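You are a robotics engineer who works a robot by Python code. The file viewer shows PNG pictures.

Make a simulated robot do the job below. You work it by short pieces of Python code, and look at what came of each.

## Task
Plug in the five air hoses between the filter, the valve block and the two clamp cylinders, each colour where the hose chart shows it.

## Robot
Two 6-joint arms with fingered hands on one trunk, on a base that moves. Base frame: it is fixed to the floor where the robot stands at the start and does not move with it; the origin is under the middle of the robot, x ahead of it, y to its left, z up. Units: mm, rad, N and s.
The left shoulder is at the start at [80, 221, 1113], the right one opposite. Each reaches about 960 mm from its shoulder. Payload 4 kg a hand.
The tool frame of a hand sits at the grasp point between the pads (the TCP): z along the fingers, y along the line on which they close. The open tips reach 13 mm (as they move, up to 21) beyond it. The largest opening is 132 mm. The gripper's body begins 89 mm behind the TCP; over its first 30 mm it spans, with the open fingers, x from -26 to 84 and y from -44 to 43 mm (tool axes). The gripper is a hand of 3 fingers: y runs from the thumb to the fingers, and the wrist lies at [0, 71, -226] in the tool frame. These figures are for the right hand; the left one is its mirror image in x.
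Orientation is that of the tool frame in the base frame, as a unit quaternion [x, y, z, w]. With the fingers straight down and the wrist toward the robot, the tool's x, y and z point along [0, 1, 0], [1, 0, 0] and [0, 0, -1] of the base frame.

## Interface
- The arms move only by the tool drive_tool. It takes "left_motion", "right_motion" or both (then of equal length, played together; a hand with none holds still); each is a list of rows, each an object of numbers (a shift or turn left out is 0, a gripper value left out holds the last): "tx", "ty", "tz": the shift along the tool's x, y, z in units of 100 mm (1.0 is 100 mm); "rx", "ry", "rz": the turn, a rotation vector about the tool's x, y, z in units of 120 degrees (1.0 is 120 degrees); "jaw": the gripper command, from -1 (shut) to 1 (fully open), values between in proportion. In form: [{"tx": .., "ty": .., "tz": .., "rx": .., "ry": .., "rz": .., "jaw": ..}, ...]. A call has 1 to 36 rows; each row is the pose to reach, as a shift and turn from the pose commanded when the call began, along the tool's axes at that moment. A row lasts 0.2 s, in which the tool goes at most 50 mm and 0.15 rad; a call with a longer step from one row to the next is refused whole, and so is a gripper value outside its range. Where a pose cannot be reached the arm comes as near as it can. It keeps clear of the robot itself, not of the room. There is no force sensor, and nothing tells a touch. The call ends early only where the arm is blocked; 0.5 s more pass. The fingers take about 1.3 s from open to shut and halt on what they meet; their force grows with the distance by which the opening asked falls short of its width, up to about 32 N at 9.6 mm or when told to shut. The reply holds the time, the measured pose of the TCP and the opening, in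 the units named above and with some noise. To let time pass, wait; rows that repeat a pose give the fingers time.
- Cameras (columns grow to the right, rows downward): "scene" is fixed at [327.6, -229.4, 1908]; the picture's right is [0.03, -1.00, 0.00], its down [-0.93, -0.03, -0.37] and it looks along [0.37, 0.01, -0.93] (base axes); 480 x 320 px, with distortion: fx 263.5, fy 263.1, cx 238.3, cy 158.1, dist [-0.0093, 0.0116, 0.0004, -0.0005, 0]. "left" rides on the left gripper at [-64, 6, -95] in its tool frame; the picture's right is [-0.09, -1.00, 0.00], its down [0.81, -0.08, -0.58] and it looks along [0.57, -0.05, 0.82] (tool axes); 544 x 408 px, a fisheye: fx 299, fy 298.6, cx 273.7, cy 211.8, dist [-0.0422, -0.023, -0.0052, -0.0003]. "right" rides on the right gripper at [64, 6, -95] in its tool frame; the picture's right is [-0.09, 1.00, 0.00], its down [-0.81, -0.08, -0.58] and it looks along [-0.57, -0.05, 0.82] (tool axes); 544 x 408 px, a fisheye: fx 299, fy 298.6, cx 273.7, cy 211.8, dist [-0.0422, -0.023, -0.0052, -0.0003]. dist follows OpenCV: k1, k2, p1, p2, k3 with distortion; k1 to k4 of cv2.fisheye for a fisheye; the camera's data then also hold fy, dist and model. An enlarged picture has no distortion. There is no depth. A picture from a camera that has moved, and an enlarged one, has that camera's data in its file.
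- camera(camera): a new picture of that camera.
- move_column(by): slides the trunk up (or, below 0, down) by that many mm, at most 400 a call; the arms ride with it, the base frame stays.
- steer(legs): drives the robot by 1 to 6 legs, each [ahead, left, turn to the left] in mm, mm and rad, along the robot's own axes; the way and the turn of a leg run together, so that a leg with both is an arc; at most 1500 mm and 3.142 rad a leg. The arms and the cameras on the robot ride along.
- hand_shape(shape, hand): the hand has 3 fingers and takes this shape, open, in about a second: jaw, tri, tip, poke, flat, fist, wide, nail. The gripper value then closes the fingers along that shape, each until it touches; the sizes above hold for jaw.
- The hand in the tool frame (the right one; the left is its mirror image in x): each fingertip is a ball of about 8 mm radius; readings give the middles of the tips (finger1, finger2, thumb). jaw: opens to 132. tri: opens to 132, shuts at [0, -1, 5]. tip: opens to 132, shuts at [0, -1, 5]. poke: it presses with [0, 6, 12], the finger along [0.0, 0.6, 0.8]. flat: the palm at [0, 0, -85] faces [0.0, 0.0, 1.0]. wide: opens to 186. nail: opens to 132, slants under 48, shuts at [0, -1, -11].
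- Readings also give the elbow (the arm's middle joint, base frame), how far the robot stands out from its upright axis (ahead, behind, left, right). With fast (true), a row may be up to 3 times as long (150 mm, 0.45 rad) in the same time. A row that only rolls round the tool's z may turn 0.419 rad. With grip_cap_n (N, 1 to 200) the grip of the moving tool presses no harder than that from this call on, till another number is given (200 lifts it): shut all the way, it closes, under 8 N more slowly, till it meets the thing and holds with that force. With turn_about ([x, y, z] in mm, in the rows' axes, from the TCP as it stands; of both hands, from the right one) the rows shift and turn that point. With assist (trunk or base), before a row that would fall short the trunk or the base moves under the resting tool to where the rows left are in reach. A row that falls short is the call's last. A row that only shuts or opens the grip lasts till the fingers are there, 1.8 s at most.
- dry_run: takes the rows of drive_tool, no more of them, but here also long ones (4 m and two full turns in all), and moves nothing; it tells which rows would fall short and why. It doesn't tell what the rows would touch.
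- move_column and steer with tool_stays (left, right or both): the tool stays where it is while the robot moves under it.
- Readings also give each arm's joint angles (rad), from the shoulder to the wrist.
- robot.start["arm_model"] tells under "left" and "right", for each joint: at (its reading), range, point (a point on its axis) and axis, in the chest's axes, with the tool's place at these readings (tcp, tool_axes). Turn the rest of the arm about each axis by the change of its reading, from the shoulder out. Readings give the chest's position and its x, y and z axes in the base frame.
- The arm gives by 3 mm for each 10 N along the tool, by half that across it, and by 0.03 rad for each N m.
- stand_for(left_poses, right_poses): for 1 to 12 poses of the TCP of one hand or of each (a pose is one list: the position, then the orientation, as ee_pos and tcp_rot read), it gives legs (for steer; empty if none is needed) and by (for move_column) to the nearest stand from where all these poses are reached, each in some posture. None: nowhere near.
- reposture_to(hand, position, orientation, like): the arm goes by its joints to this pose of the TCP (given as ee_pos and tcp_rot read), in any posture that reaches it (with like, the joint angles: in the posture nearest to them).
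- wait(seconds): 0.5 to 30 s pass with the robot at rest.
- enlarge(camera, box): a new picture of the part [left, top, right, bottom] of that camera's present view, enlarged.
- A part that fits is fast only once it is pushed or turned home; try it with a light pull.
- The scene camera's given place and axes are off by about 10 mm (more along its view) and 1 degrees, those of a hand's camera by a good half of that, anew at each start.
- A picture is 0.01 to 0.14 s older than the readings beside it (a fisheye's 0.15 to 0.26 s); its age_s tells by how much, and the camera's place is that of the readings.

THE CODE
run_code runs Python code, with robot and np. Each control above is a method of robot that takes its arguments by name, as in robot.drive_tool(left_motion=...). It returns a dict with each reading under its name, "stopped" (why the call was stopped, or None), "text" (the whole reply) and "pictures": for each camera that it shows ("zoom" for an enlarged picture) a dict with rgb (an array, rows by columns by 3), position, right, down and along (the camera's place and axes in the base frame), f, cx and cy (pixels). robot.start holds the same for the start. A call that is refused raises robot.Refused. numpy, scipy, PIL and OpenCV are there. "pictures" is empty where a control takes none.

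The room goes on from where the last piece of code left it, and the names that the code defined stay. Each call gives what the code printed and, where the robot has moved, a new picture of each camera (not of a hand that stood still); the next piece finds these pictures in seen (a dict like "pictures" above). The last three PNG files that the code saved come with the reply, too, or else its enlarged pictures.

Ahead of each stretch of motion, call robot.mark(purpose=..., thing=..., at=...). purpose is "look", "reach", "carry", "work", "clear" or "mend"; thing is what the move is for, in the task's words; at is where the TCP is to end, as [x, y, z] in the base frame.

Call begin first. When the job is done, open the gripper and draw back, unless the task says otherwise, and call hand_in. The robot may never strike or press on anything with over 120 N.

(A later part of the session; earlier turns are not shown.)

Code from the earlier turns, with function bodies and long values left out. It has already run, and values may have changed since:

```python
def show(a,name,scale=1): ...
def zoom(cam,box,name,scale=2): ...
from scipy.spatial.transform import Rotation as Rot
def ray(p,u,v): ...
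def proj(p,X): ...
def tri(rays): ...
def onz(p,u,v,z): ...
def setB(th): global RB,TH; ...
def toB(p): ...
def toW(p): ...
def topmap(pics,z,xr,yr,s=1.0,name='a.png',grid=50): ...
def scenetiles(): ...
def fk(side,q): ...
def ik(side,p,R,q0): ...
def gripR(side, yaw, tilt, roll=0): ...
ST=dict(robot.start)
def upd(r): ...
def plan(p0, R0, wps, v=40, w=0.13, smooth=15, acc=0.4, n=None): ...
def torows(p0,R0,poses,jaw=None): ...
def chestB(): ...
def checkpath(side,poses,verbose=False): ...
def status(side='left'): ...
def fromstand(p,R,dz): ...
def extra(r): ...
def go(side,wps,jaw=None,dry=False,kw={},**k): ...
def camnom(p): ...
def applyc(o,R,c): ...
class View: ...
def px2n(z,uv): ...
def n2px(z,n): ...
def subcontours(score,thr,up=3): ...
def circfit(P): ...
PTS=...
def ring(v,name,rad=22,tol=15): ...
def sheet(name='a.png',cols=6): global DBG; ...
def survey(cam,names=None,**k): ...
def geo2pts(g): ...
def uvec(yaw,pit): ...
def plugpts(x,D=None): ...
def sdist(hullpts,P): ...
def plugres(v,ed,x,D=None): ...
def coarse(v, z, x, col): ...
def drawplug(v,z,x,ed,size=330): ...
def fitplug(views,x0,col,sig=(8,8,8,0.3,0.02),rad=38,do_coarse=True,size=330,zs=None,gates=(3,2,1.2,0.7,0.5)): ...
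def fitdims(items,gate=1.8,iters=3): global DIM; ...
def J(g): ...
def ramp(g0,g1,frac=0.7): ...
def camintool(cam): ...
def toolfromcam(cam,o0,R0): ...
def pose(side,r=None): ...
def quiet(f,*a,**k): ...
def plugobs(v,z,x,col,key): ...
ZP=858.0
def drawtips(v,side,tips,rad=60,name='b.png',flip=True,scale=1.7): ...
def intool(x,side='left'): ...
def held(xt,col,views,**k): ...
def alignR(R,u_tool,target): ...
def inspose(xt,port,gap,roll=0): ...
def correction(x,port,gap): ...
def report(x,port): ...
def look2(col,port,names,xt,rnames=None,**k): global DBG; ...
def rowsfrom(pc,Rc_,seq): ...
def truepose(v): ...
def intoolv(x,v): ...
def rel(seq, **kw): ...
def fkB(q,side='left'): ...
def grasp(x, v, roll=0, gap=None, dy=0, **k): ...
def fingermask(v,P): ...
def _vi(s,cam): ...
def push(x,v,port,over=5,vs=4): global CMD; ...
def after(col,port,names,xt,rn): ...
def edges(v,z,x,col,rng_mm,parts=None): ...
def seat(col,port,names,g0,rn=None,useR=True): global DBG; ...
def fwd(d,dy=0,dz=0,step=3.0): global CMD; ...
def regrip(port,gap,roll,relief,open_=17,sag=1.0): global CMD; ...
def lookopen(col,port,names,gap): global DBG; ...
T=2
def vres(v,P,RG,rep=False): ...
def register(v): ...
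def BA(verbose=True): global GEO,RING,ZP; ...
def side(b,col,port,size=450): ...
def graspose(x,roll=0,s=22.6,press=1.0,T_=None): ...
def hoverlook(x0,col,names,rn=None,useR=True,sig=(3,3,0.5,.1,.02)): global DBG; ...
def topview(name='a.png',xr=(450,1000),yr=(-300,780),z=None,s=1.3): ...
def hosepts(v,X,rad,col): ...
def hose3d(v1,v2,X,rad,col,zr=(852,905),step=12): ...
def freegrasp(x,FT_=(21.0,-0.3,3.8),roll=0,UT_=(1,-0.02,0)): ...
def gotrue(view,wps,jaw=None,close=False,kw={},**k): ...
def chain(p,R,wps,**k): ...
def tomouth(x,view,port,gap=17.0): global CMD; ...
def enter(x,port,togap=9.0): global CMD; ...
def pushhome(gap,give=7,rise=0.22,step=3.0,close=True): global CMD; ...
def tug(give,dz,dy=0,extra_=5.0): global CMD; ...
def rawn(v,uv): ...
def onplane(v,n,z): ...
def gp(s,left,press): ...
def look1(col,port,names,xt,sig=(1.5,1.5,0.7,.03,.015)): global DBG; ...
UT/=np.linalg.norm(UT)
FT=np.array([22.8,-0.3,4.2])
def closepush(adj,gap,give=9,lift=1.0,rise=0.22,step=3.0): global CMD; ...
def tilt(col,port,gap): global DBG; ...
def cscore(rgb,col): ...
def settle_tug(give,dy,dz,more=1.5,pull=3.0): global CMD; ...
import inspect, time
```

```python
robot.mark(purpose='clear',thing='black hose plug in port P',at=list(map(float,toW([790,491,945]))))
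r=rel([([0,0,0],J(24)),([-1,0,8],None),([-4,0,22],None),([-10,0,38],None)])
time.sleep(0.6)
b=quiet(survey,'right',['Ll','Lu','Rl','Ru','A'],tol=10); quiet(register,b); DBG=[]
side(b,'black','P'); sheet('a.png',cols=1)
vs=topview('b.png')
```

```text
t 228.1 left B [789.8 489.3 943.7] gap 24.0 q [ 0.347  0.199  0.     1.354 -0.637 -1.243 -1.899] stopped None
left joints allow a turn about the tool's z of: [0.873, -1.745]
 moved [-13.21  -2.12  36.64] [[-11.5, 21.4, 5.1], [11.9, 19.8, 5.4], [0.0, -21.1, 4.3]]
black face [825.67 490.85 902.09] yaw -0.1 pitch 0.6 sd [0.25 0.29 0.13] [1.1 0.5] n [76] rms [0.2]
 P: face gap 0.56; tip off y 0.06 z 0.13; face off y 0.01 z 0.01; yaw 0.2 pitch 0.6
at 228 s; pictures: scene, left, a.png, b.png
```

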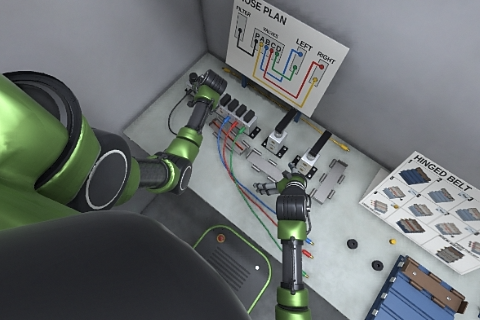

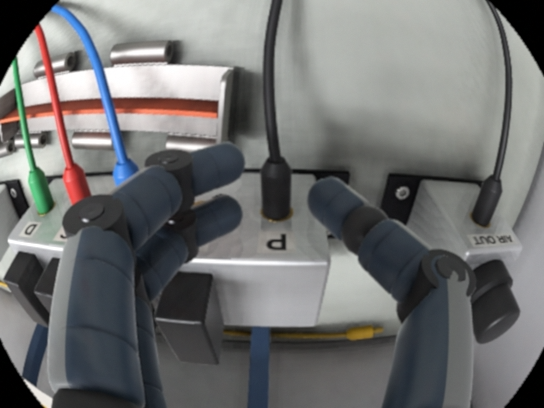

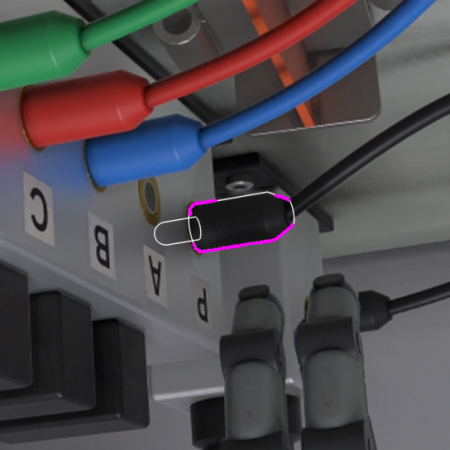

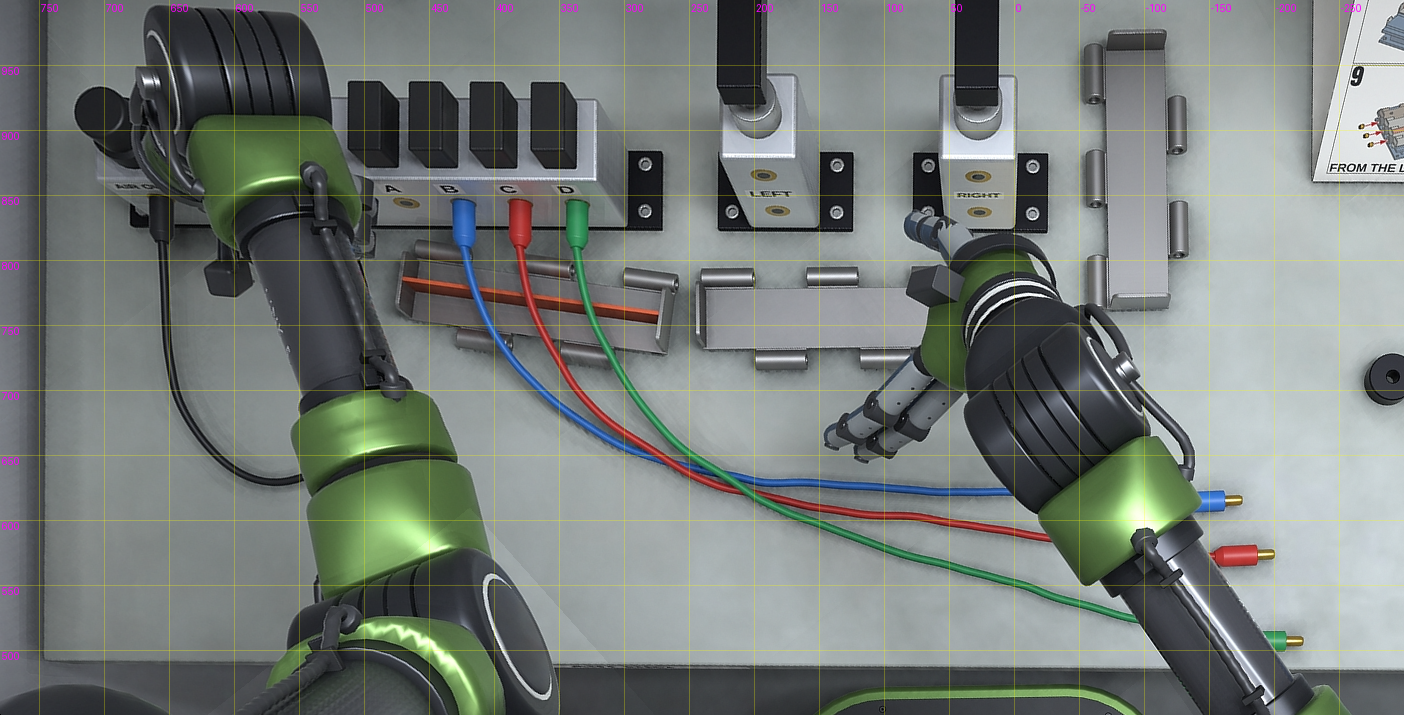

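```python
ims=[]
for n in ['F','P','B']:
    z=b.zoom(PTS[n]-[6,0,0],18); ims.append(z['rgb'][::-1,::-1][:, 70:474])
show(np.hstack(ims),'a.png',1.2)
c,Rc=chestB(); print(c,Rc.round(3))
q0=ST['left_joint angles']
def tryik(side,P_,R_,q0,dc=(0,0,0)):
    c,Rc=chestB(); c=c+np.array(dc); qq,e,mg=ik(side,Rc.T@(np.array(P_,float)-c),Rc.T@R_,q0); pts=fk(side,qq)[2]
    return qq.round(2),round(e,4),round(mg,3),(c+Rc@pts[3]).round(0)
for dc in [(0,0,0),(0,-100,0),(0,0,-100),(0,-100,-100)]:
    print(dc)
    for P_,yw in [((507,-190,866),-90),((507,-190,900),-90),((615,-142,866),-90),((574,-170,866),-90),((800,177,897),0),((800,177,957),0),((800,26,897),0),((800,26,957),0),((803,449,907),0)]:
        print('  L',P_,yw,*tryik('left',P_,gripR('left',yw,T,0),[-0.8,0,0,1.5,-0.3,-1,-1.8],dc))
for dc in [(0,0,0),(0,0,-100),(0,0,-200)]:
    print(dc)
    for P_,yw in [((507,-190,866),-90),((507,-190,900),-90),((615,-142,866),-90),((574,-170,866),-90),((800,177,897),0),((800,177,957),0),((800,26,897),0),((800,26,957),0)]:
        print('  R',P_,yw,*tryik('right',P_,gripR('right',yw,T,0),[0.3,0,0,1.5,0.3,-1.5,0.8],dc))
```

```text
[ 277.618   36.46  1575.7  ] [[ 1.    -0.018  0.002]
 [ 0.018  1.     0.001]
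 [-0.002 -0.     1.   ]]
(0, 0, 0)
  L (507, -190, 866) -90 [-1.4   0.25  0.    1.04 -0.73 -1.21 -1.51] 0.0 0.47 [ 375.  130. 1222.]
  L (507, -190, 900) -90 [-1.4   0.22  0.    1.19 -0.71 -1.3  -1.59] 0.0 0.47 [ 373.  143. 1218.]
  L (615, -142, 866) -90 [-1.13  0.22  0.    1.09 -0.71 -1.05 -1.73] 0.0 0.737 [ 403.  153. 1218.]
  L (574, -170, 866) -90 [-1.24  0.25  0.    1.04 -0.73 -1.11 -1.63] 0.0 0.626 [ 395.  137. 1222.]
  L (800, 177, 897) 0 [-0.35  0.28  0.    1.1  -0.66 -1.6  -1.17] 0.0 0.403 [ 482.  213. 1226.]
  L (800, 177, 957) 0 [-0.35  0.24  0.    1.33 -0.68 -1.76 -1.29] 0.0 0.251 [ 469.  218. 1221.]
  L (800, 26, 897) 0 [-0.62  0.55  0.    0.67 -0.58 -1.63 -0.87] 0.0 0.379 [ 538.  130. 1276.]
  L (800, 26, 957) 0 [-0.62  0.46  0.    1.01 -0.6  -1.83 -1.01] 0.0 0.175 [ 515.  145. 1257.]
  L (803, 449, 907) 0 [ 0.25  0.25  0.    1.17 -0.7  -1.26 -1.65] 0.0 0.748 [ 474.  292. 1222.]
(0, -100, 0)
  L (507, -190, 866) -90 [-1.34 -0.04  0.    1.4  -0.71 -1.23 -1.6 ] 0.0 0.524 [ 357.  135. 1200.]
  L (507, -190, 900) -90 [-1.34 -0.06  0.    1.53 -0.69 -1.31 -1.67] 0.0 0.525 [ 354.  144. 1199.]
  L (615, -142, 866) -90 [-1.   -0.04  0.    1.4  -0.66 -1.01 -1.88] 0.0 0.863 [ 364.  138. 1200.]
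  L (574, -170, 866) -90 [-1.14 -0.02  0.    1.38 -0.69 -1.1  -1.76] 0.0 0.723 [ 363.  133. 1200.]
  L (800, 177, 897) 0 [-0.14  0.21  0.    1.2  -0.7  -1.49 -1.35] 0.0 0.516 [ 463.  145. 1217.]
  L (800, 177, 957) 0 [-0.14  0.17  0.    1.42 -0.7  -1.64 -1.47] 0.0 0.371 [ 452.  146. 1213.]
  L (800, 26, 897) 0 [-0.45  0.34  0.    1.   -0.64 -1.64 -1.07] 0.0 0.368 [ 497.   91. 1235.]
  L (800, 26, 957) 0 [-0.45  0.29  0.    1.25 -0.66 -1.8  -1.2 ] 0.0 0.208 [ 482.   98. 1228.]
  L (803, 449, 907) 0 [ 0.44  0.36  0.    1.   -0.69 -1.1  -1.78] 0.0 0.912 [ 502.  233. 1239.]
(0, 0, -100)
  L (507, -190, 866) -90 [-1.4   0.18  0.    1.43 -0.68 -1.46 -1.73] 0.0 0.471 [ 371.  155. 1114.]
  L (507, -190, 900) -90 [-1.4   0.18  0.    1.53 -0.67 -1.53 -1.79] 0.0 0.471 [ 371.  155. 1114.]
  L (615, -142, 866) -90 [-1.13  0.15  0.    1.47 -0.62 -1.3  -1.95] 0.0 0.706 [ 392.  174. 1111.]
  L (574, -170, 866) -90 [-1.24  0.18  0.    1.44 -0.65 -1.36 -1.85] 0.0 0.627 [ 386.  161. 1114.]
  L (800, 177, 897) 0 [-0.35  0.23  0.    1.46 -0.7  -1.85 -1.37] 0.0 0.16 [ 467.  218. 1120.]
  L (800, 177, 957) 0 [-0.35  0.25  0.    1.61 -0.73 -1.98 -1.49] 0.0 0.031 [ 472.  217. 1122.]
  L (800, 26, 897) 0 [-0.62  0.44  0.    1.16 -0.62 -1.94 -1.08] 0.0 0.068 [ 509.  149. 1152.]
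  L (800, 26, 957) 0 [-0.61  0.41  0.    1.35 -0.67 -2.01 -1.21] 0.082 0.0 [ 503.  155. 1148.]
  L (803, 449, 907) 0 [ 0.25  0.21  0.    1.51 -0.66 -1.5  -1.85] 0.0 0.51 [ 463.  289. 1118.]
(0, -100, -100)
  L (507, -190, 866) -90 [-1.34 -0.08  0.    1.74 -0.67 -1.46 -1.8 ] 0.0 0.525 [ 352.  151. 1099.]
  L (507, -190, 900) -90 [-1.34 -0.08  0.    1.84 -0.66 -1.53 -1.86] 0.0 0.473 [ 353.  151. 1099.]
  L (615, -142, 866) -90 [-1.   -0.08  0.    1.74 -0.58 -1.26 -2.07] 0.0 0.749 [ 354.  153. 1099.]
  L (574, -170, 866) -90 [-1.14 -0.07  0.    1.73 -0.62 -1.34 -1.95] 0.0 0.67 [ 355.  148. 1099.]
  L (800, 177, 897) 0 [-0.14  0.17  0.    1.54 -0.71 -1.73 -1.55] 0.0 0.282 [ 451.  147. 1113.]
  L (800, 177, 957) 0 [-0.14  0.19  0.    1.69 -0.73 -1.85 -1.66] 0.0 0.153 [ 457.  146. 1115.]
  L (800, 26, 897) 0 [-0.45  0.29  0.    1.38 -0.68 -1.89 -1.27] 0.0 0.113 [ 480.   99. 1127.]
  L (800, 26, 957) 0 [-0.45  0.29  0.    1.54 -0.72 -2.01 -1.39] 0.0186 0.0 [ 481.   99. 1128.]
  L (803, 449, 907) 0 [ 0.44  0.31  0.    1.37 -0.62 -1.35 -1.98] 0.0 0.658 [ 487.  226. 1131.]
(0, 0, 0)
  R (507, -190, 866) -90 [ 0.01 -0.38  0.    1.7  -0.03 -2.01  0.01] 0.0092 0.0 [ 254. -184. 1214.]
  R (507, -190, 900) -90 [ 0.02 -0.46  0.    1.84 -0.03 -2.01  0.01] 0.0881 0.0 [ 228. -184. 1222.]
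  R (615, -142, 866) -90 [-0.13 -0.11  0.    1.46  0.08 -2.01  0.18] 0.05 0.0 [ 355. -184. 1199.]
  R (574, -170, 866) -90 [-0.06 -0.23  0.    1.57  0.02 -2.01  0.09] 0.0452 0.0 [ 311. -187. 1202.]
  R (800, 177, 897) 0 [-0.76  0.82  0.    0.21 -0.49 -1.45 -0.61] 0.1397 0.176 [ 572.   27. 1347.]
  R (800, 177, 957) 0 [-0.76  0.9   0.    0.21 -0.49 -1.6  -0.67] 0.021 0.176 [ 583.   40. 1372.]
  R (800, 26, 897) 0 [-0.56  0.46  0.    0.83 -0.59 -1.67 -0.92] 0.0 0.342 [ 526.  -75. 1256.]
  R (800, 26, 957) 0 [-0.56  0.39  0.    1.11 -0.61 -1.85 -1.05] 0.0 0.16 [ 508.  -87. 1244.]
(0, 0, -100)
  R (507, -190, 866) -90 [ 0.02 -0.59  0.    2.09 -0.03 -2.01 -0.  ] 0.2237 0.0 [ 183. -182. 1142.]
  R (507, -190, 900) -90 [ 0.03 -0.65  0.    2.21 -0.03 -2.01 -0.01] 0.2872 0.0 [ 163. -181. 1154.]
  R (615, -142, 866) -90 [-0.15 -0.32  0.    1.9   0.09 -2.01  0.21] 0.3055 0.0 [ 279. -197. 1108.]
  R (574, -170, 866) -90 [-0.06 -0.43  0.    1.99  0.03 -2.01  0.1 ] 0.2827 0.0 [ 237. -193. 1119.]
  R (800, 177, 897) 0 [-0.76  0.75  0.    0.62 -0.51 -1.85 -0.8 ] 0.0 0.162 [ 560.   17. 1228.]
  R (800, 177, 957) 0 [-0.76  0.71  0.    0.86 -0.56 -2.01 -0.92] 0.0385 0.0 [ 553.    9. 1217.]
  R (800, 26, 897) 0 [-0.55  0.37  0.    1.25 -0.64 -1.95 -1.13] 0.0 0.059 [ 503.  -90. 1141.]
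  R (800, 26, 957) 0 [-0.55  0.35  0.    1.44 -0.68 -2.01 -1.26] 0.0864 0.0 [ 497.  -95. 1137.]
(0, 0, -200)
  R (507, -190, 866) -90 [ 0.04 -0.76  0.    2.43 -0.04 -2.01 -0.03] 0.4018 0.0 [ 128. -178. 1078.]
  R (507, -190, 900) -90 [ 0.05 -0.81  0.    2.54 -0.04 -2.01 -0.05] 0.4575 0.0 [ 112. -175. 1091.]
  R (615, -142, 866) -90 [-0.17 -0.47  0.    2.25  0.09 -2.01  0.25] 0.5143 0.0 [ 225. -208. 1024.]
  R (574, -170, 866) -90 [-0.07 -0.59  0.    2.33  0.03 -2.01  0.11] 0.4797 0.0 [ 182. -199. 1043.]
  R (800, 177, 897) 0 [-0.76  0.76  0.    0.84 -0.58 -2.01 -0.98] 0.1601 0.0 [ 563.   17. 1131.]
  R (800, 177, 957) 0 [-0.75  0.66  0.    1.17 -0.66 -2.01 -1.16] 0.3257 0.0 [ 544.   -3. 1102.]
  R (800, 26, 897) 0 [-0.54  0.33  0.    1.57 -0.71 -2.01 -1.34] 0.1776 0.0 [ 491. -100. 1034.]
  R (800, 26, 957) 0 [-0.55  0.32  0.    1.73 -0.78 -2.01 -1.47] 0.3017 0.0 [ 487. -101. 1032.]
at 228 s; pictures: a.png
```

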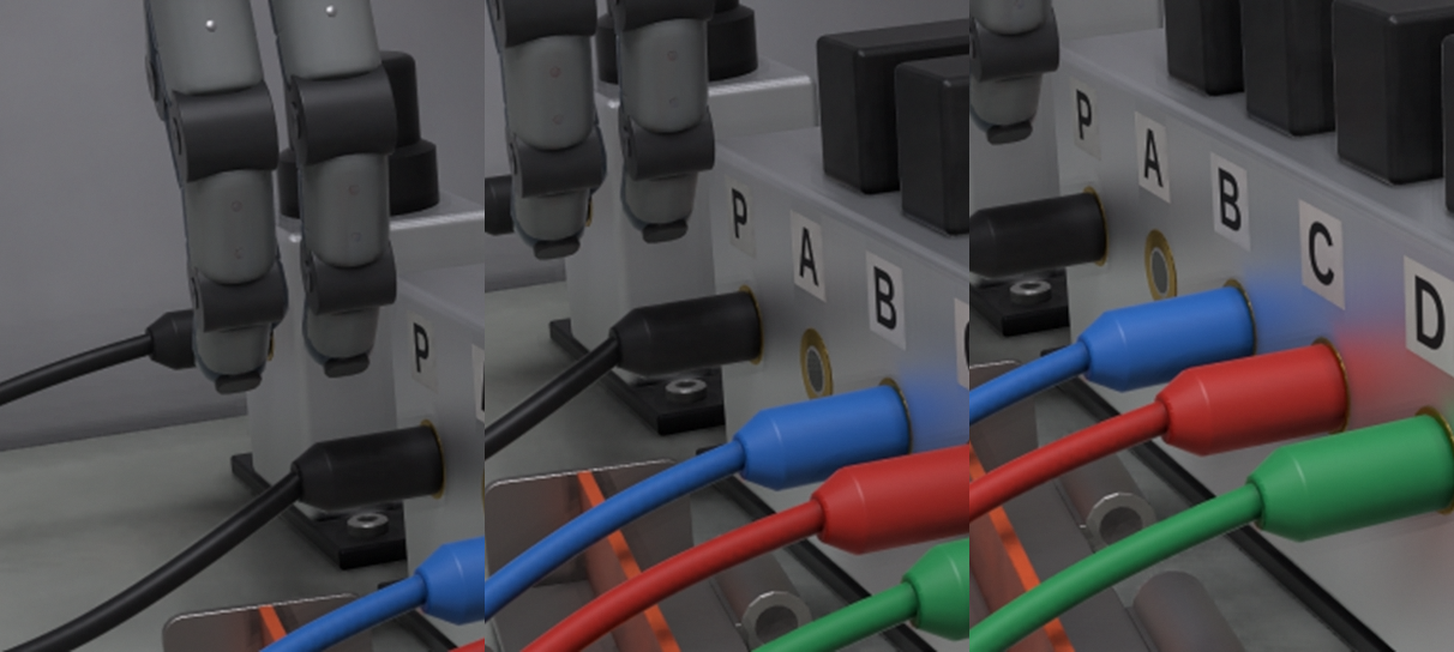

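```python
vs=quiet(survey,'scene',['Ll','Lu','Rl','Ru','A'],tol=10)
DBG=[]
XR={}
for col,x0 in [('green',[507,-208,ZP,-np.pi/2,0]),('red',[574,-187,ZP,-np.pi/2,0]),('blue',[615,-162,ZP,-np.pi/2,0])]:
    XR[col],e=fitplug([vs],x0,col,size=330,sig=(5,5,0.1,.15,.01))
sheet('a.png',cols=3)
pg,Rg=graspose(XR['green'],0,s=18,press=1.3); print(pg)
pL,RL=pose('left'); pR,RR=pose('right'); print(pR,RR.round(3))
wL=[(np.array([730,440,985.]),gripR('left',-8,T,0),35),(np.array([560,-100,960.]),gripR('left',-75,T,0),45),(pg+[0,0,36],Rg,25)]
psL=plan(pL,RL,wL,smooth=20); print(len(psL),checkpath('left',psL))
psR=plan(pR,RR,[(np.array([640,-400,1040.]),RR)],v=45); print(len(psR),checkpath('right',psR))
psR=psR+[psR[-1]]*(len(psL)-len(psR))
rowsL=torows(pL,RL,psL,J(30)); rowsR=torows(pR,RR,psR)
print(robot.dry_run(left_motion=rowsL,right_motion=rowsR)['text'][:1200])
```

```text
green face [ 507.05 -207.69  859.11] yaw -90.0 pitch 0.0 sd [0.16 0.27 0.1 ] [1.4 0.6] n [93] rms [0.29]
red face [ 573.41 -185.8   859.1 ] yaw -87.7 pitch -0.0 sd [0.11 0.24 0.1 ] [0.5 0.6] n [158] rms [0.14]
blue face [ 614.92 -160.96  859.11] yaw -88.0 pitch -0.0 sd [0.13 0.27 0.1 ] [0.5 0.6] n [121] rms [0.13]
[ 506.665 -189.443  865.22 ]
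[ 693.537   84.732 1009.331] [[-0.238 -0.957  0.163]
 [-0.785  0.289  0.549]
 [-0.572  0.003 -0.82 ]]
23 (np.float64(0.44580242093774114), array([-1.398,  0.213,  0.   ,  1.201, -0.705, -1.301, -1.595]))
14 (np.float64(-0.5342033463779529), array([ 0.871, -0.076,  0.   ,  1.966,  0.468, -1.453, -3.002]))
left hand would fall short: row 20, 21, 22, 23 (row 20: the arm would meet the other arm; short by 16.0 mm and 0.035 rad; the last pose is in reach with the trunk moved by -250.0 mm; with assist the robot looks for a place from which the rows are in reach)
right hand would fall short: row 7, 8, 9, 10, 11, 12, 13, 14, 15, 16, 17, 18, 19, 20, 21, 22, 23 (row 7: joint 6 at its end (1 is at the shoulder); short by 32.0 mm and 0.0 rad; another posture of the arm reaches the last pose; with assist the robot looks for a place from which the rows are in reach)
left fingertips at the last pose, as now bent (base frame): [[277.0, -436.0, 896.0], [263.0, -456.0, 897.0], [303.0, -471.0, 898.0]]
right fingertips at the last pose, as now bent (base frame): [[213.0, -651.0, 1030.0], [229.0, -640.0, 1043.0], [308.0, -767.0, 1037.0]]
at 228 s; pictures: scene, a.png
```

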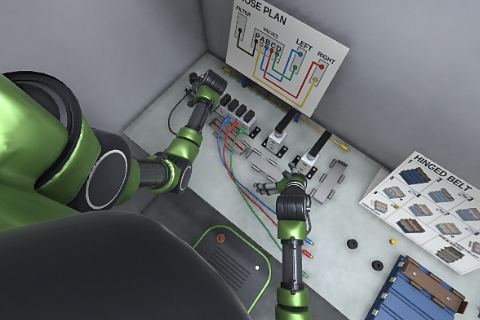

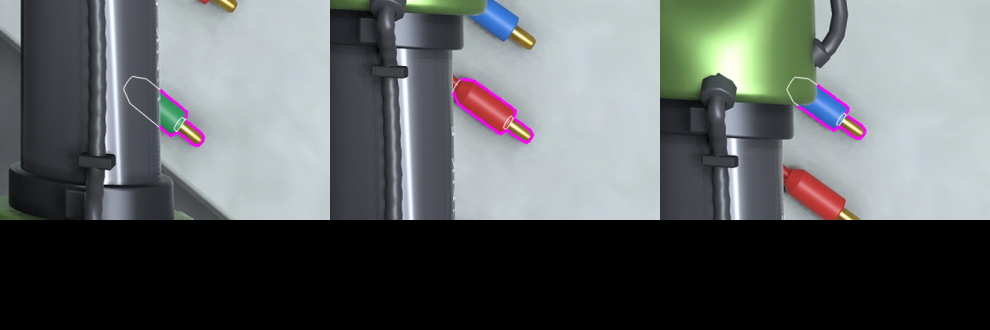

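```python
z=robot.enlarge(camera='scene',box=[130,170,370,320])['pictures']['zoom']; show(z['rgb'],'a.png',2)
z=robot.enlarge(camera='scene',box=[200,0,440,200])['pictures']['zoom']; show(z['rgb'],'b.png',2.4)
print(ST.get('stands out'), [k for k in ST])
print({k:ST[k] for k in ST if 'robot' in k or 'stand' in k or 'trunk' in k})
```

```text
[563.0, 290.0, 509.0, 326.0] ['stopped', 'text', 'time', 'left_ee_pos', 'left_tcp_rot', 'left_finger_gap', 'left_shape', 'left_fingertips', 'left_joint angles', 'left_elbow', 'right_ee_pos', 'right_tcp_rot', 'right_finger_gap', 'right_shape', 'right_fingertips', 'right_joint angles', 'right_elbow', 'trunk travel left (down, up)', 'robot x, y, heading', 'stands out', 'chest position', 'chest axes', 'pictures', 'arm_model', 'left hand out of reach, approached as far as the arm can', "left joints allow a turn about the tool's z of", 'stopped in leg 1']
{'trunk travel left (down, up)': [-828.0, 12.0], 'robot x, y, heading': [242.9, -142.9, -0.637], 'stands out': [563.0, 290.0, 509.0, 326.0]}
at 228 s; pictures: a.png, b.png
```

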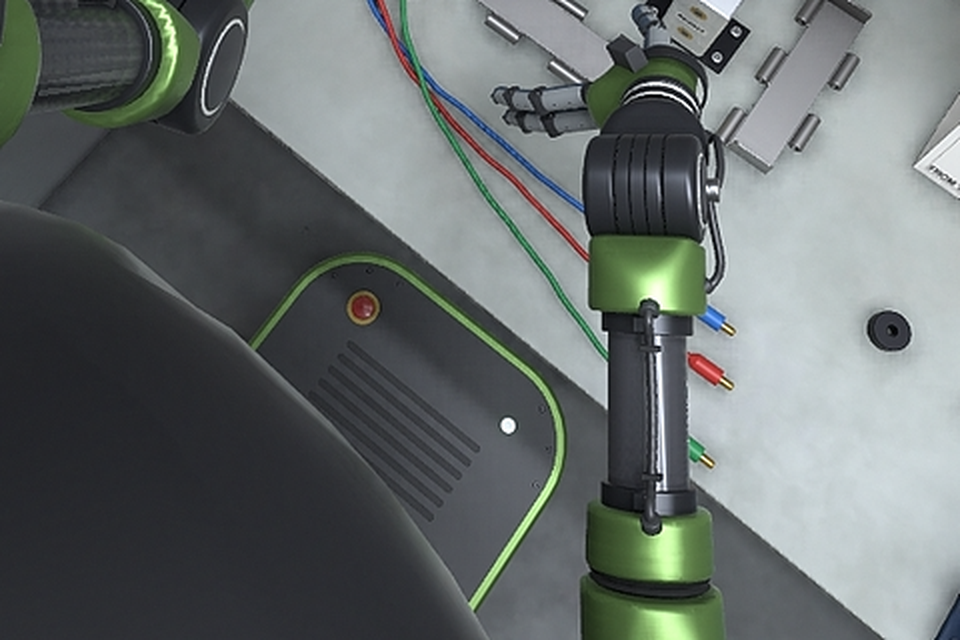

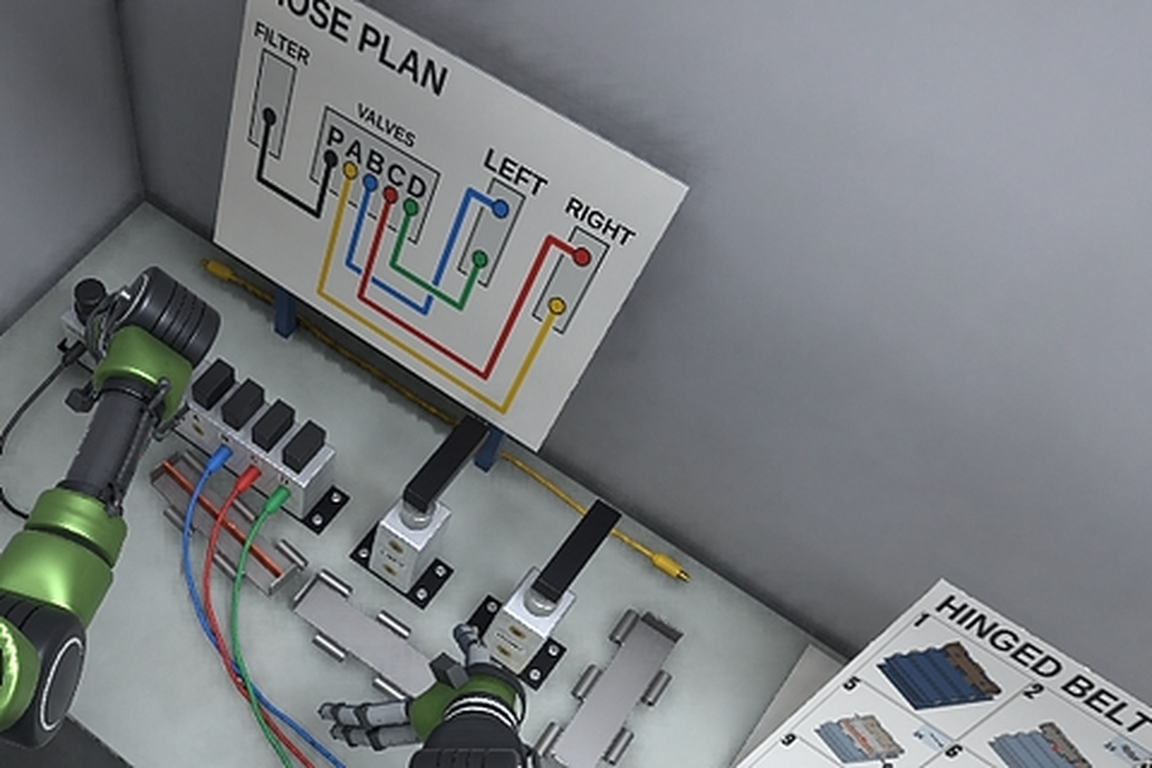

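```python
pL,RL=pose('left'); pR,RR=pose('right')
for P_,dy in [((700,-260,1060),-15),((700,-260,1060),-25),((720,-230,1060),-10),((720,-230,1060),-20)]:
    R_=Rot.from_euler('z',dy,degrees=True).as_matrix()@RR
    ps=plan(pR,RR,[(np.array(P_,float),R_)],v=45); m,q=checkpath('right',ps); c,Rc=chestB(); print(P_,dy,len(ps),round(m,2),q.round(2),(c+Rc@fk('right',q)[2][3]).round(),(c+Rc@fk('right',q)[2][5]).round())
SH=np.array([0,-185.,0])
wL=[(np.array([730,440,985.]),gripR('left',-8,T,0),35),(np.array([545,70,960.]),gripR('left',-75,T,0),45),(pg-SH+[0,0,45],Rg,25)]
psL=plan(pL,RL,wL,smooth=20); print(len(psL),checkpath('left',psL))
RRn=Rot.from_euler('z',-15,degrees=True).as_matrix()@RR
psR=plan(pR,RR,[(np.array([710,-245,1060.]),RRn)],v=40)
psR=psR+[psR[-1]]*(len(psL)-len(psR))
rowsL=torows(pL,RL,psL,J(30)); rowsR=torows(pR,RR,psR)
print(robot.dry_run(left_motion=rowsL,right_motion=rowsR)['text'][:1200])
# the later pick, relative to this stand
rows=torows(pL,RL,[(pg-SH+[0,0,45],Rg),(pg-SH,Rg)]); rr=torows(pR,RR,[psR[-1]]*2)
print(robot.dry_run(left_motion=rows,right_motion=rr)['text'][:600])
```

```text
(700, -260, 1060) -15 10 -0.03 [ 0.61 -0.32  0.    2.11  0.52 -1.09 -3.  ] [ 291. -138. 1208.] [ 576. -328. 1248.]
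(700, -260, 1060) -25 10 0.17 [ 0.57 -0.38  0.    2.15  0.4  -0.97 -2.83] [ 271. -129. 1213.] [ 562. -310. 1245.]
(720, -230, 1060) -10 10 -0.01 [ 0.51 -0.28  0.    2.08  0.53 -1.08 -3.  ] [ 299. -151. 1205.] [ 600. -312. 1246.]
(720, -230, 1060) -20 10 0.21 [ 0.46 -0.34  0.    2.12  0.38 -0.97 -2.79] [ 277. -145. 1210.] [ 586. -291. 1245.]
18 (np.float64(0.5265047157099776), array([-1.266, -0.283,  0.   ,  1.76 , -0.68 , -1.267, -1.741]))
every row is in reach
left fingertips at the last pose, as now bent (base frame): [[390.0, -290.0, 906.0], [376.0, -309.0, 906.0], [416.0, -325.0, 907.0]]
right fingertips at the last pose, as now bent (base frame): [[380.0, -560.0, 1050.0], [398.0, -553.0, 1063.0], [441.0, -697.0, 1057.0]]
every row is in reach
left fingertips at the last pose, as now bent (base frame): [[390.0, -289.0, 861.0], [376.0, -309.0, 861.0], [416.0, -325.0, 862.0]]
right fingertips at the last pose, as now bent (base frame): [[380.0, -560.0, 1050.0], [398.0, -553.0, 1063.0], [441.0, -697.0, 1057.0]]
at 228 s; pictures: scene
```

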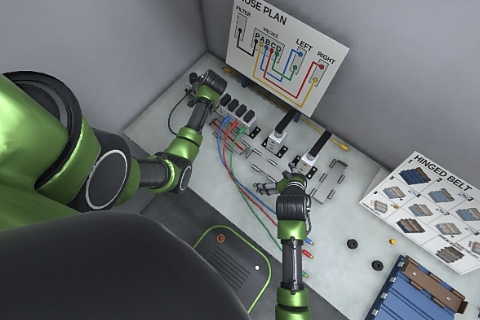

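```python
robot.mark(purpose='reach',thing='free plug of the green hose',at=list(map(float,toW(pg))))
RRn=Rot.from_euler('z',-19,degrees=True).as_matrix()@RR
psR=plan(pR,RR,[(np.array([712,-240,1060.]),RRn)],v=38); psR=psR+[psR[-1]]*(len(psL)-len(psR))
rowsR=torows(pR,RR,psR)
r=upd(robot.drive_tool(left_motion=rowsL,right_motion=rowsR)); status(); status('right'); extra(r)
if not r['stopped']:
    r=upd(robot.steer(legs=[[-4.0,-185.0,0.0]])); extra(r); status(); status('right'); print(chestB()[0], ST['robot x, y, heading'])
time.sleep(0.8)
A=robot.camera(camera='left')['pictures']['left']['rgb']; B=robot.camera(camera='right')['pictures']['right']['rgb']
show(np.hstack([A[::-1,::-1],B[::-1,::-1]]),'b.png',1.6)
```

```text
t 233.0 left B [505.9  -3.5 911.4] gap 29.2 q [-1.271 -0.286  0.     1.77  -0.682 -1.278 -1.742] stopped None
t 233.0 right B [ 710.9 -240.7 1061.2] gap 132.0 q [ 0.522 -0.346  0.     2.133  0.44  -1.005 -2.878] stopped None
left joints allow a turn about the tool's z of: [0.873, -1.222] | right joints allow a turn about the tool's z of: [1.571, 0.0]
stopped in leg 1: the robot was blocked (the scanner: something stands in the base's way); the commanded pose is now the measured one
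t 237.5 left B [505.2 -84.7 912. ] gap 29.2 q [-1.271 -0.286  0.     1.772 -0.682 -1.278 -1.744] stopped stopped in leg 1: the robot was blocked (the scanner: something stands in the base's way); the commanded pose is now the measured one
t 237.5 right B [ 711.4 -321.3 1060.9] gap 132.0 q [ 0.522 -0.346  0.     2.133  0.44  -1.007 -2.878] stopped stopped in leg 1: the robot was blocked (the scanner: something stands in the base's way); the commanded pose is now the measured one
[ 274.878  -48.321 1576.   ] [190.4, -201.4, -0.637]
at 237 s; pictures: scene, right, left, b.png
```

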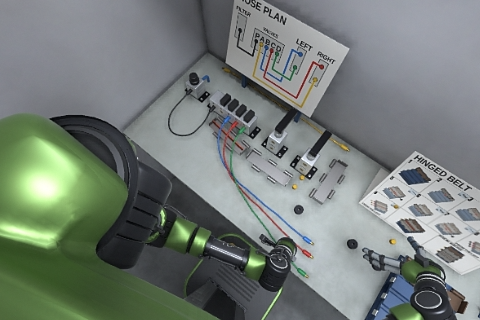

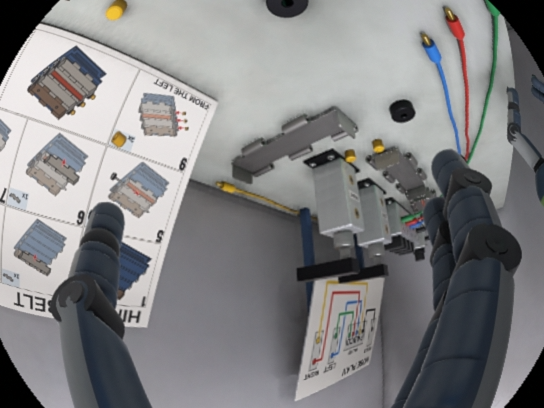

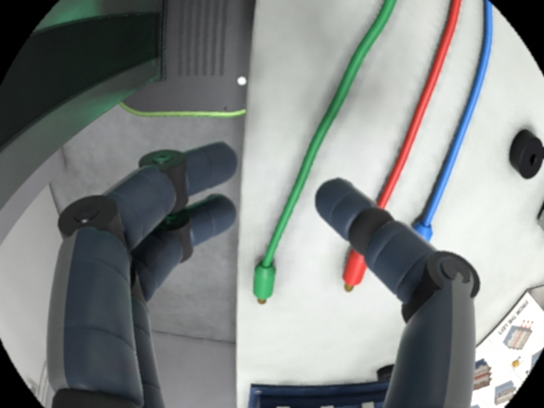

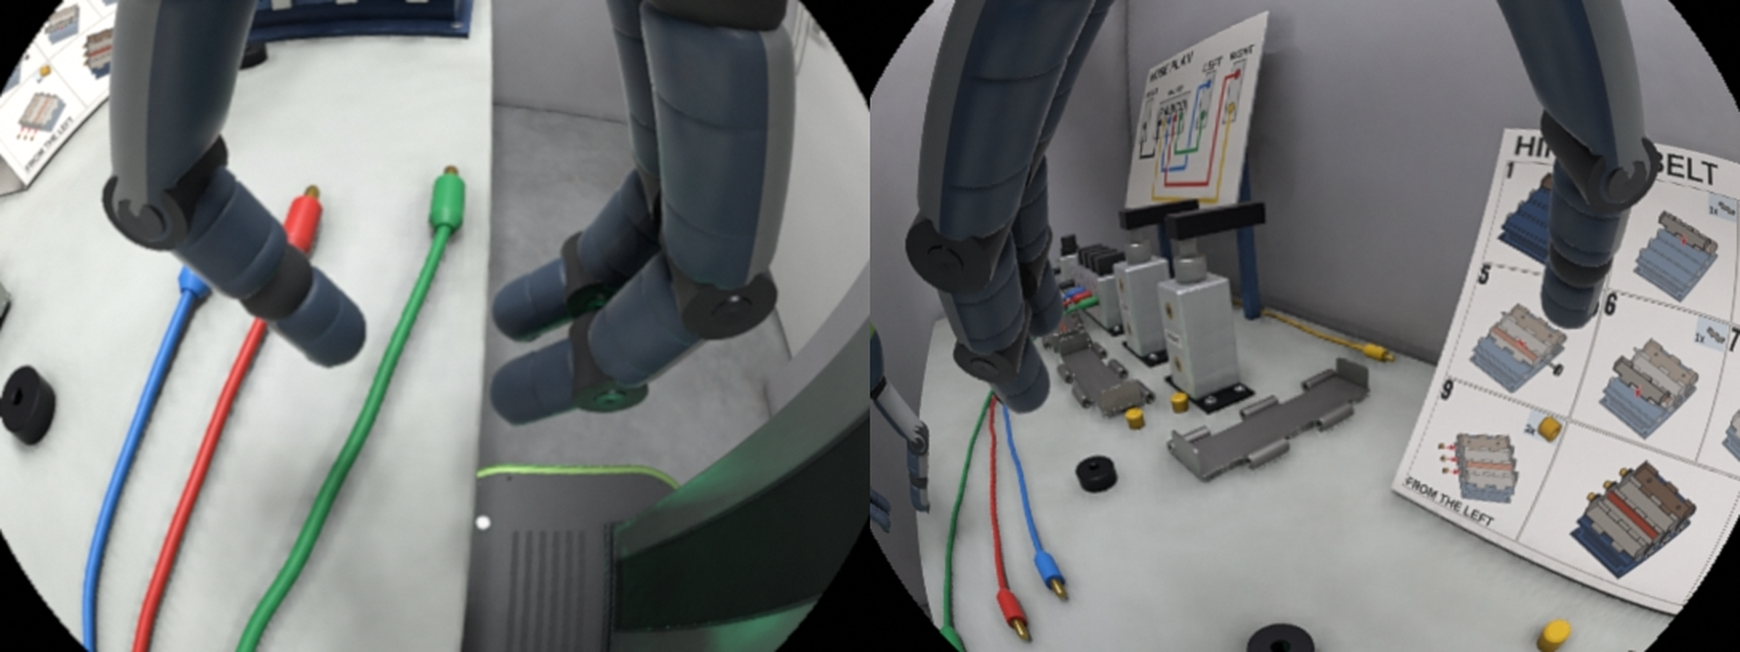

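```python
a=View('left'); DBG=[]
for col in ['green']:
    xg,e=fitplug([a],XR[col],col,size=400,sig=(5,5,0.1,.1,.01))
sheet('a.png',cols=1)
pg,Rg=graspose(xg,0,s=18,press=1.3); print(pg)
go('left',[(pg+[0,0,36],Rg),(pg,Rg)],dry=True)
```

```text
green face [ 506.99 -208.99  859.15] yaw -90.0 pitch 0.7 sd [0.06 0.2  0.1 ] [0.2 0.4] n [94] rms [0.63]
[ 506.594 -190.736  865.266]
6 rows; model margin (np.float64(0.5187551228104819), array([-1.349,  0.01 ,  0.   ,  1.342, -0.714, -1.223, -1.59 ]))
every row is in reach
left fingertips at the last pose, as now bent (base frame): [[274.0, -438.0, 860.0], [259.0, -457.0, 860.0], [304.0, -477.0, 861.0]]
at 237 s; pictures: scene, a.png
```

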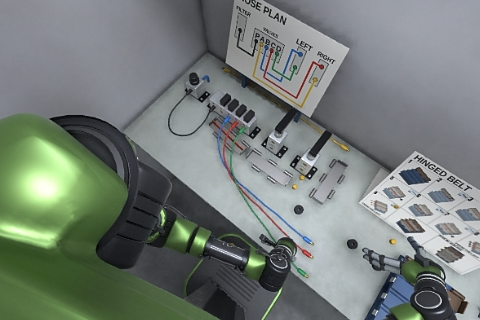

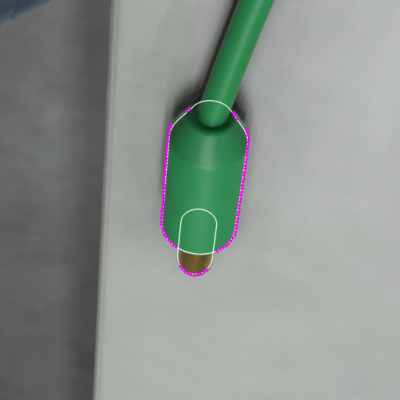

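```python
robot.mark(purpose='reach',thing='free plug of the green hose',at=list(map(float,toW(pg))))
r=go('left',[(pg+[0,0,30],Rg)],jaw=J(26),v=30)
time.sleep(0.8)
a=View('left'); DBG=[]
x,e=fitplug([a],np.r_[xg[:2],ZP,xg[3],0],'green',size=500,sig=(4,4,3,.1,.01)); print(intoolv(x,a))
x2,e=fitplug([a],np.r_[xg[:2],ZP,xg[3],0],'green',size=500,sig=(4,4,0.02,.1,.01)); print(intoolv(x2,a)); sheet('a.png',cols=2)
```

```text
t 239.1 left B [ 506.6 -191.9  894.4] gap 27.5 q [-1.358 -0.007  0.     1.454 -0.7   -1.307 -1.649] stopped None
left joints allow a turn about the tool's z of: [1.047, -1.396]
 rows 6 err [-0.  -1.2 -0.9] rot [ 0.006 -0.001  0.   ]
green face [ 507.76 -209.44  860.56] yaw -90.0 pitch 0.5 sd [0.04 0.21 0.33] [0.1 0.5] n [138] rms [0.4]
(array([16.541, -1.179, 34.295]), array([ 1.   , -0.   ,  0.021]))
green face [ 507.87 -210.3   859.11] yaw -90.0 pitch 1.0 sd [0.03 0.09 0.02] [0.1 0.5] n [138] rms [0.65]
(array([17.36 , -1.28 , 35.766]), array([1.   , 0.001, 0.012]))
at 239 s; pictures: scene, left, a.png
```

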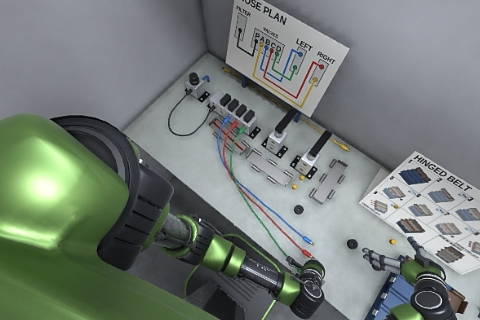

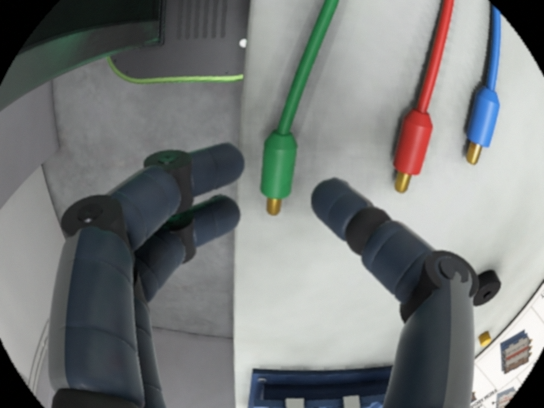

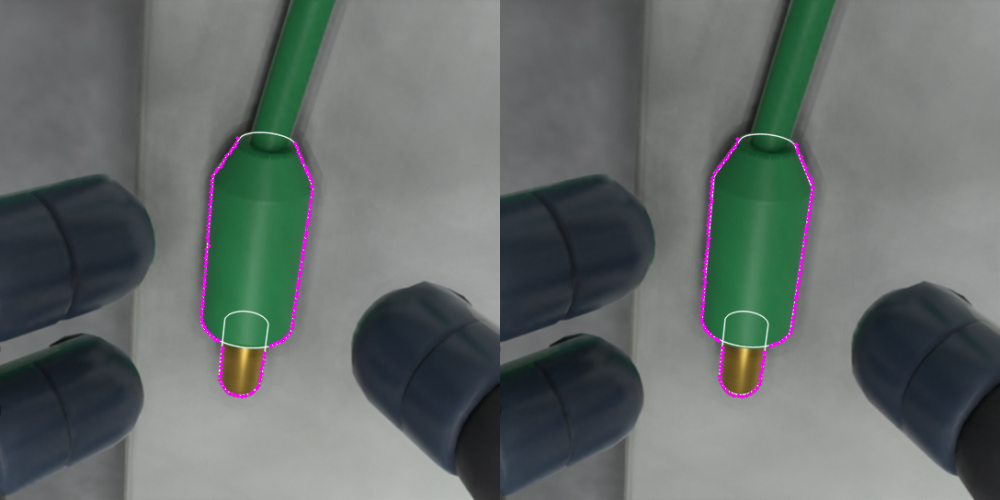

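```python
def pickup(x,a,col,s=18.5,press=1.3,roll=0,gap=23,cap=8,lift=((0,0,3),(0,0,10),(0,0,20),(0,0,32)),dy=0):
    global DBG
    pg,Rg=graspose(x,roll,s=s,press=press); pg=pg+Rg[:,1]*dy
    r=gotrue(a,[(pg+[0,0,12],Rg),(pg,Rg,6)],jaw=J(gap),close=True,kw=dict(grip_cap_n=cap),v=14,w=0.06,smooth=3)
    if r['stopped'] or not 9<r['left_finger_gap']<16: print('not held as expected'); return None
    return pg
def liftcheck(col,lift=((0,0,3),(0,0,10),(0,0,20),(0,0,32)),xt0=(17.5,-0.8,5.5)):
    global DBG
    r=rel([(l,None) for l in lift]); time.sleep(0.8)
    a=View('left'); DBG=[]
    xh,xt=held((np.array(xt0),np.array([1,-0.02,0.0])),col,[a],do_coarse=False,sig=(2,1,1.5,.06,.05)); sheet('a.png',cols=1); return xt
xx=(x+x2)/2; xx[2]=859.6; xx[4]=0
if pickup(xx,a,'green') is not None:
    robot.mark(purpose='carry',thing='free plug of the green hose to the lower port of LEFT',at=list(map(float,toW([783,177,897]))))
    xt=liftcheck('green',lift=((0,0,3),(1,0,10),(3,1,20),(8,3,32)))
```

```text
t 241.8 left B [ 508.6 -191.9  866.3] gap 11.5 q [-1.351  0.009  0.     1.353 -0.714 -1.227 -1.588] stopped None
left joints allow a turn about the tool's z of: [1.047, -5.061]
[[-12.2, 13.0, 4.9], [12.0, 12.6, 5.1], [0.0, -14.0, 2.9]] 7
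t 243.2 left B [ 515.6 -188.7  897.1] gap 11.5 q [-1.326 -0.017  0.     1.477 -0.691 -1.285 -1.674] stopped None
left joints allow a turn about the tool's z of: [1.047, -1.396]
 moved [ 7.04  3.21 30.83] [[-12.2, 13.0, 4.9], [12.0, 12.6, 5.1], [0.0, -14.0, 2.9]]
green face [ 516.18 -204.71  891.5 ] yaw -89.4 pitch 2.8 sd [0.05 0.26 0.31] [0.1 0.6] n [81] rms [0.32]
 in tool [15.79 -0.6   6.26] [ 1.    -0.011 -0.007]
at 243 s; pictures: scene, left, a.png
```

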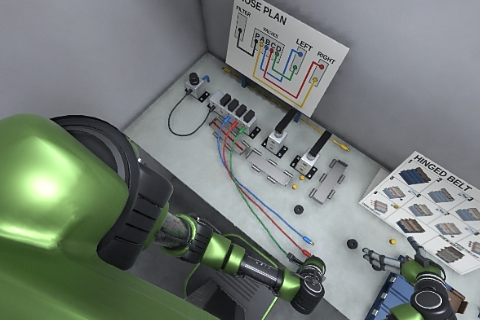

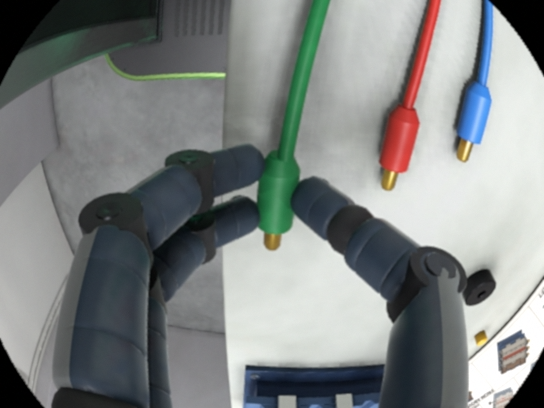

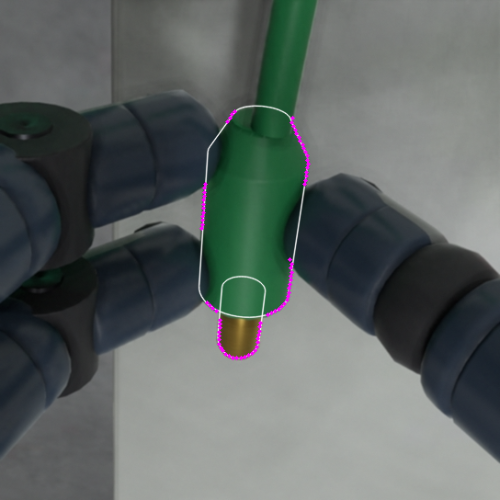

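```python
pi_,Ri=inspose(xt,'Ll',24,0); print(pi_)
p,R=pose('left')
wps=[(np.array([560,-110,965.]),gripR('left',-70,T,0),30),(np.array([665,100,975.]),gripR('left',-25,T,0),34),(pi_+[-38,0,22],Ri,24),(pi_+[-14,0,2],Ri,14),(pi_,Ri,9)]
ps,q=chain(p,R,wps,smooth=10)
r=go('left',wps,smooth=10)
time.sleep(0.9)
A=robot.camera(camera='left')['pictures']['left']['rgb']; B=robot.camera(camera='right')['pictures']['right']['rgb']
show(np.hstack([A[::-1,::-1],B[::-1,::-1]]),'b.png',1.6)
x,a=look1('green','Ll',['Ll','Lu','Rl','Ru'],xt,sig=(2,1.5,2,.04,.03))
```

```text
[784.629 176.667 898.396]
22 0.371 [-0.175  0.196  0.     1.212 -0.688 -1.542 -1.365]
t 248.2 left B [784.9 179.4 900.6] gap 11.5 q [-0.178  0.18   0.     1.248 -0.695 -1.557 -1.372] stopped None
left joints allow a turn about the tool's z of: [1.396, -1.222]
 rows 22 err [0.2 2.7 2.2] rot [ 0.006 -0.004  0.001]
 reg left ['Ll', 'Lu', 'Rl'] [ 0.09 -0.42 -0.  ] [ 0.3 -0.7 -1.1] cost 3.7
green face [800.25 180.11 894.15] yaw 1.0 pitch 0.3 sd [0.38 0.08 0.46] [0.2 1. ] n [56] rms [0.83]
 Ll: face gap 24.16; tip off y 3.43 z 2.19; face off y 3.12 z 2.12; yaw 1.4 pitch 0.3
 true in tool [15.77 -0.97  6.16] [ 0.999 -0.034 -0.009]
at 248 s; pictures: scene, left, b.png, a.png
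```

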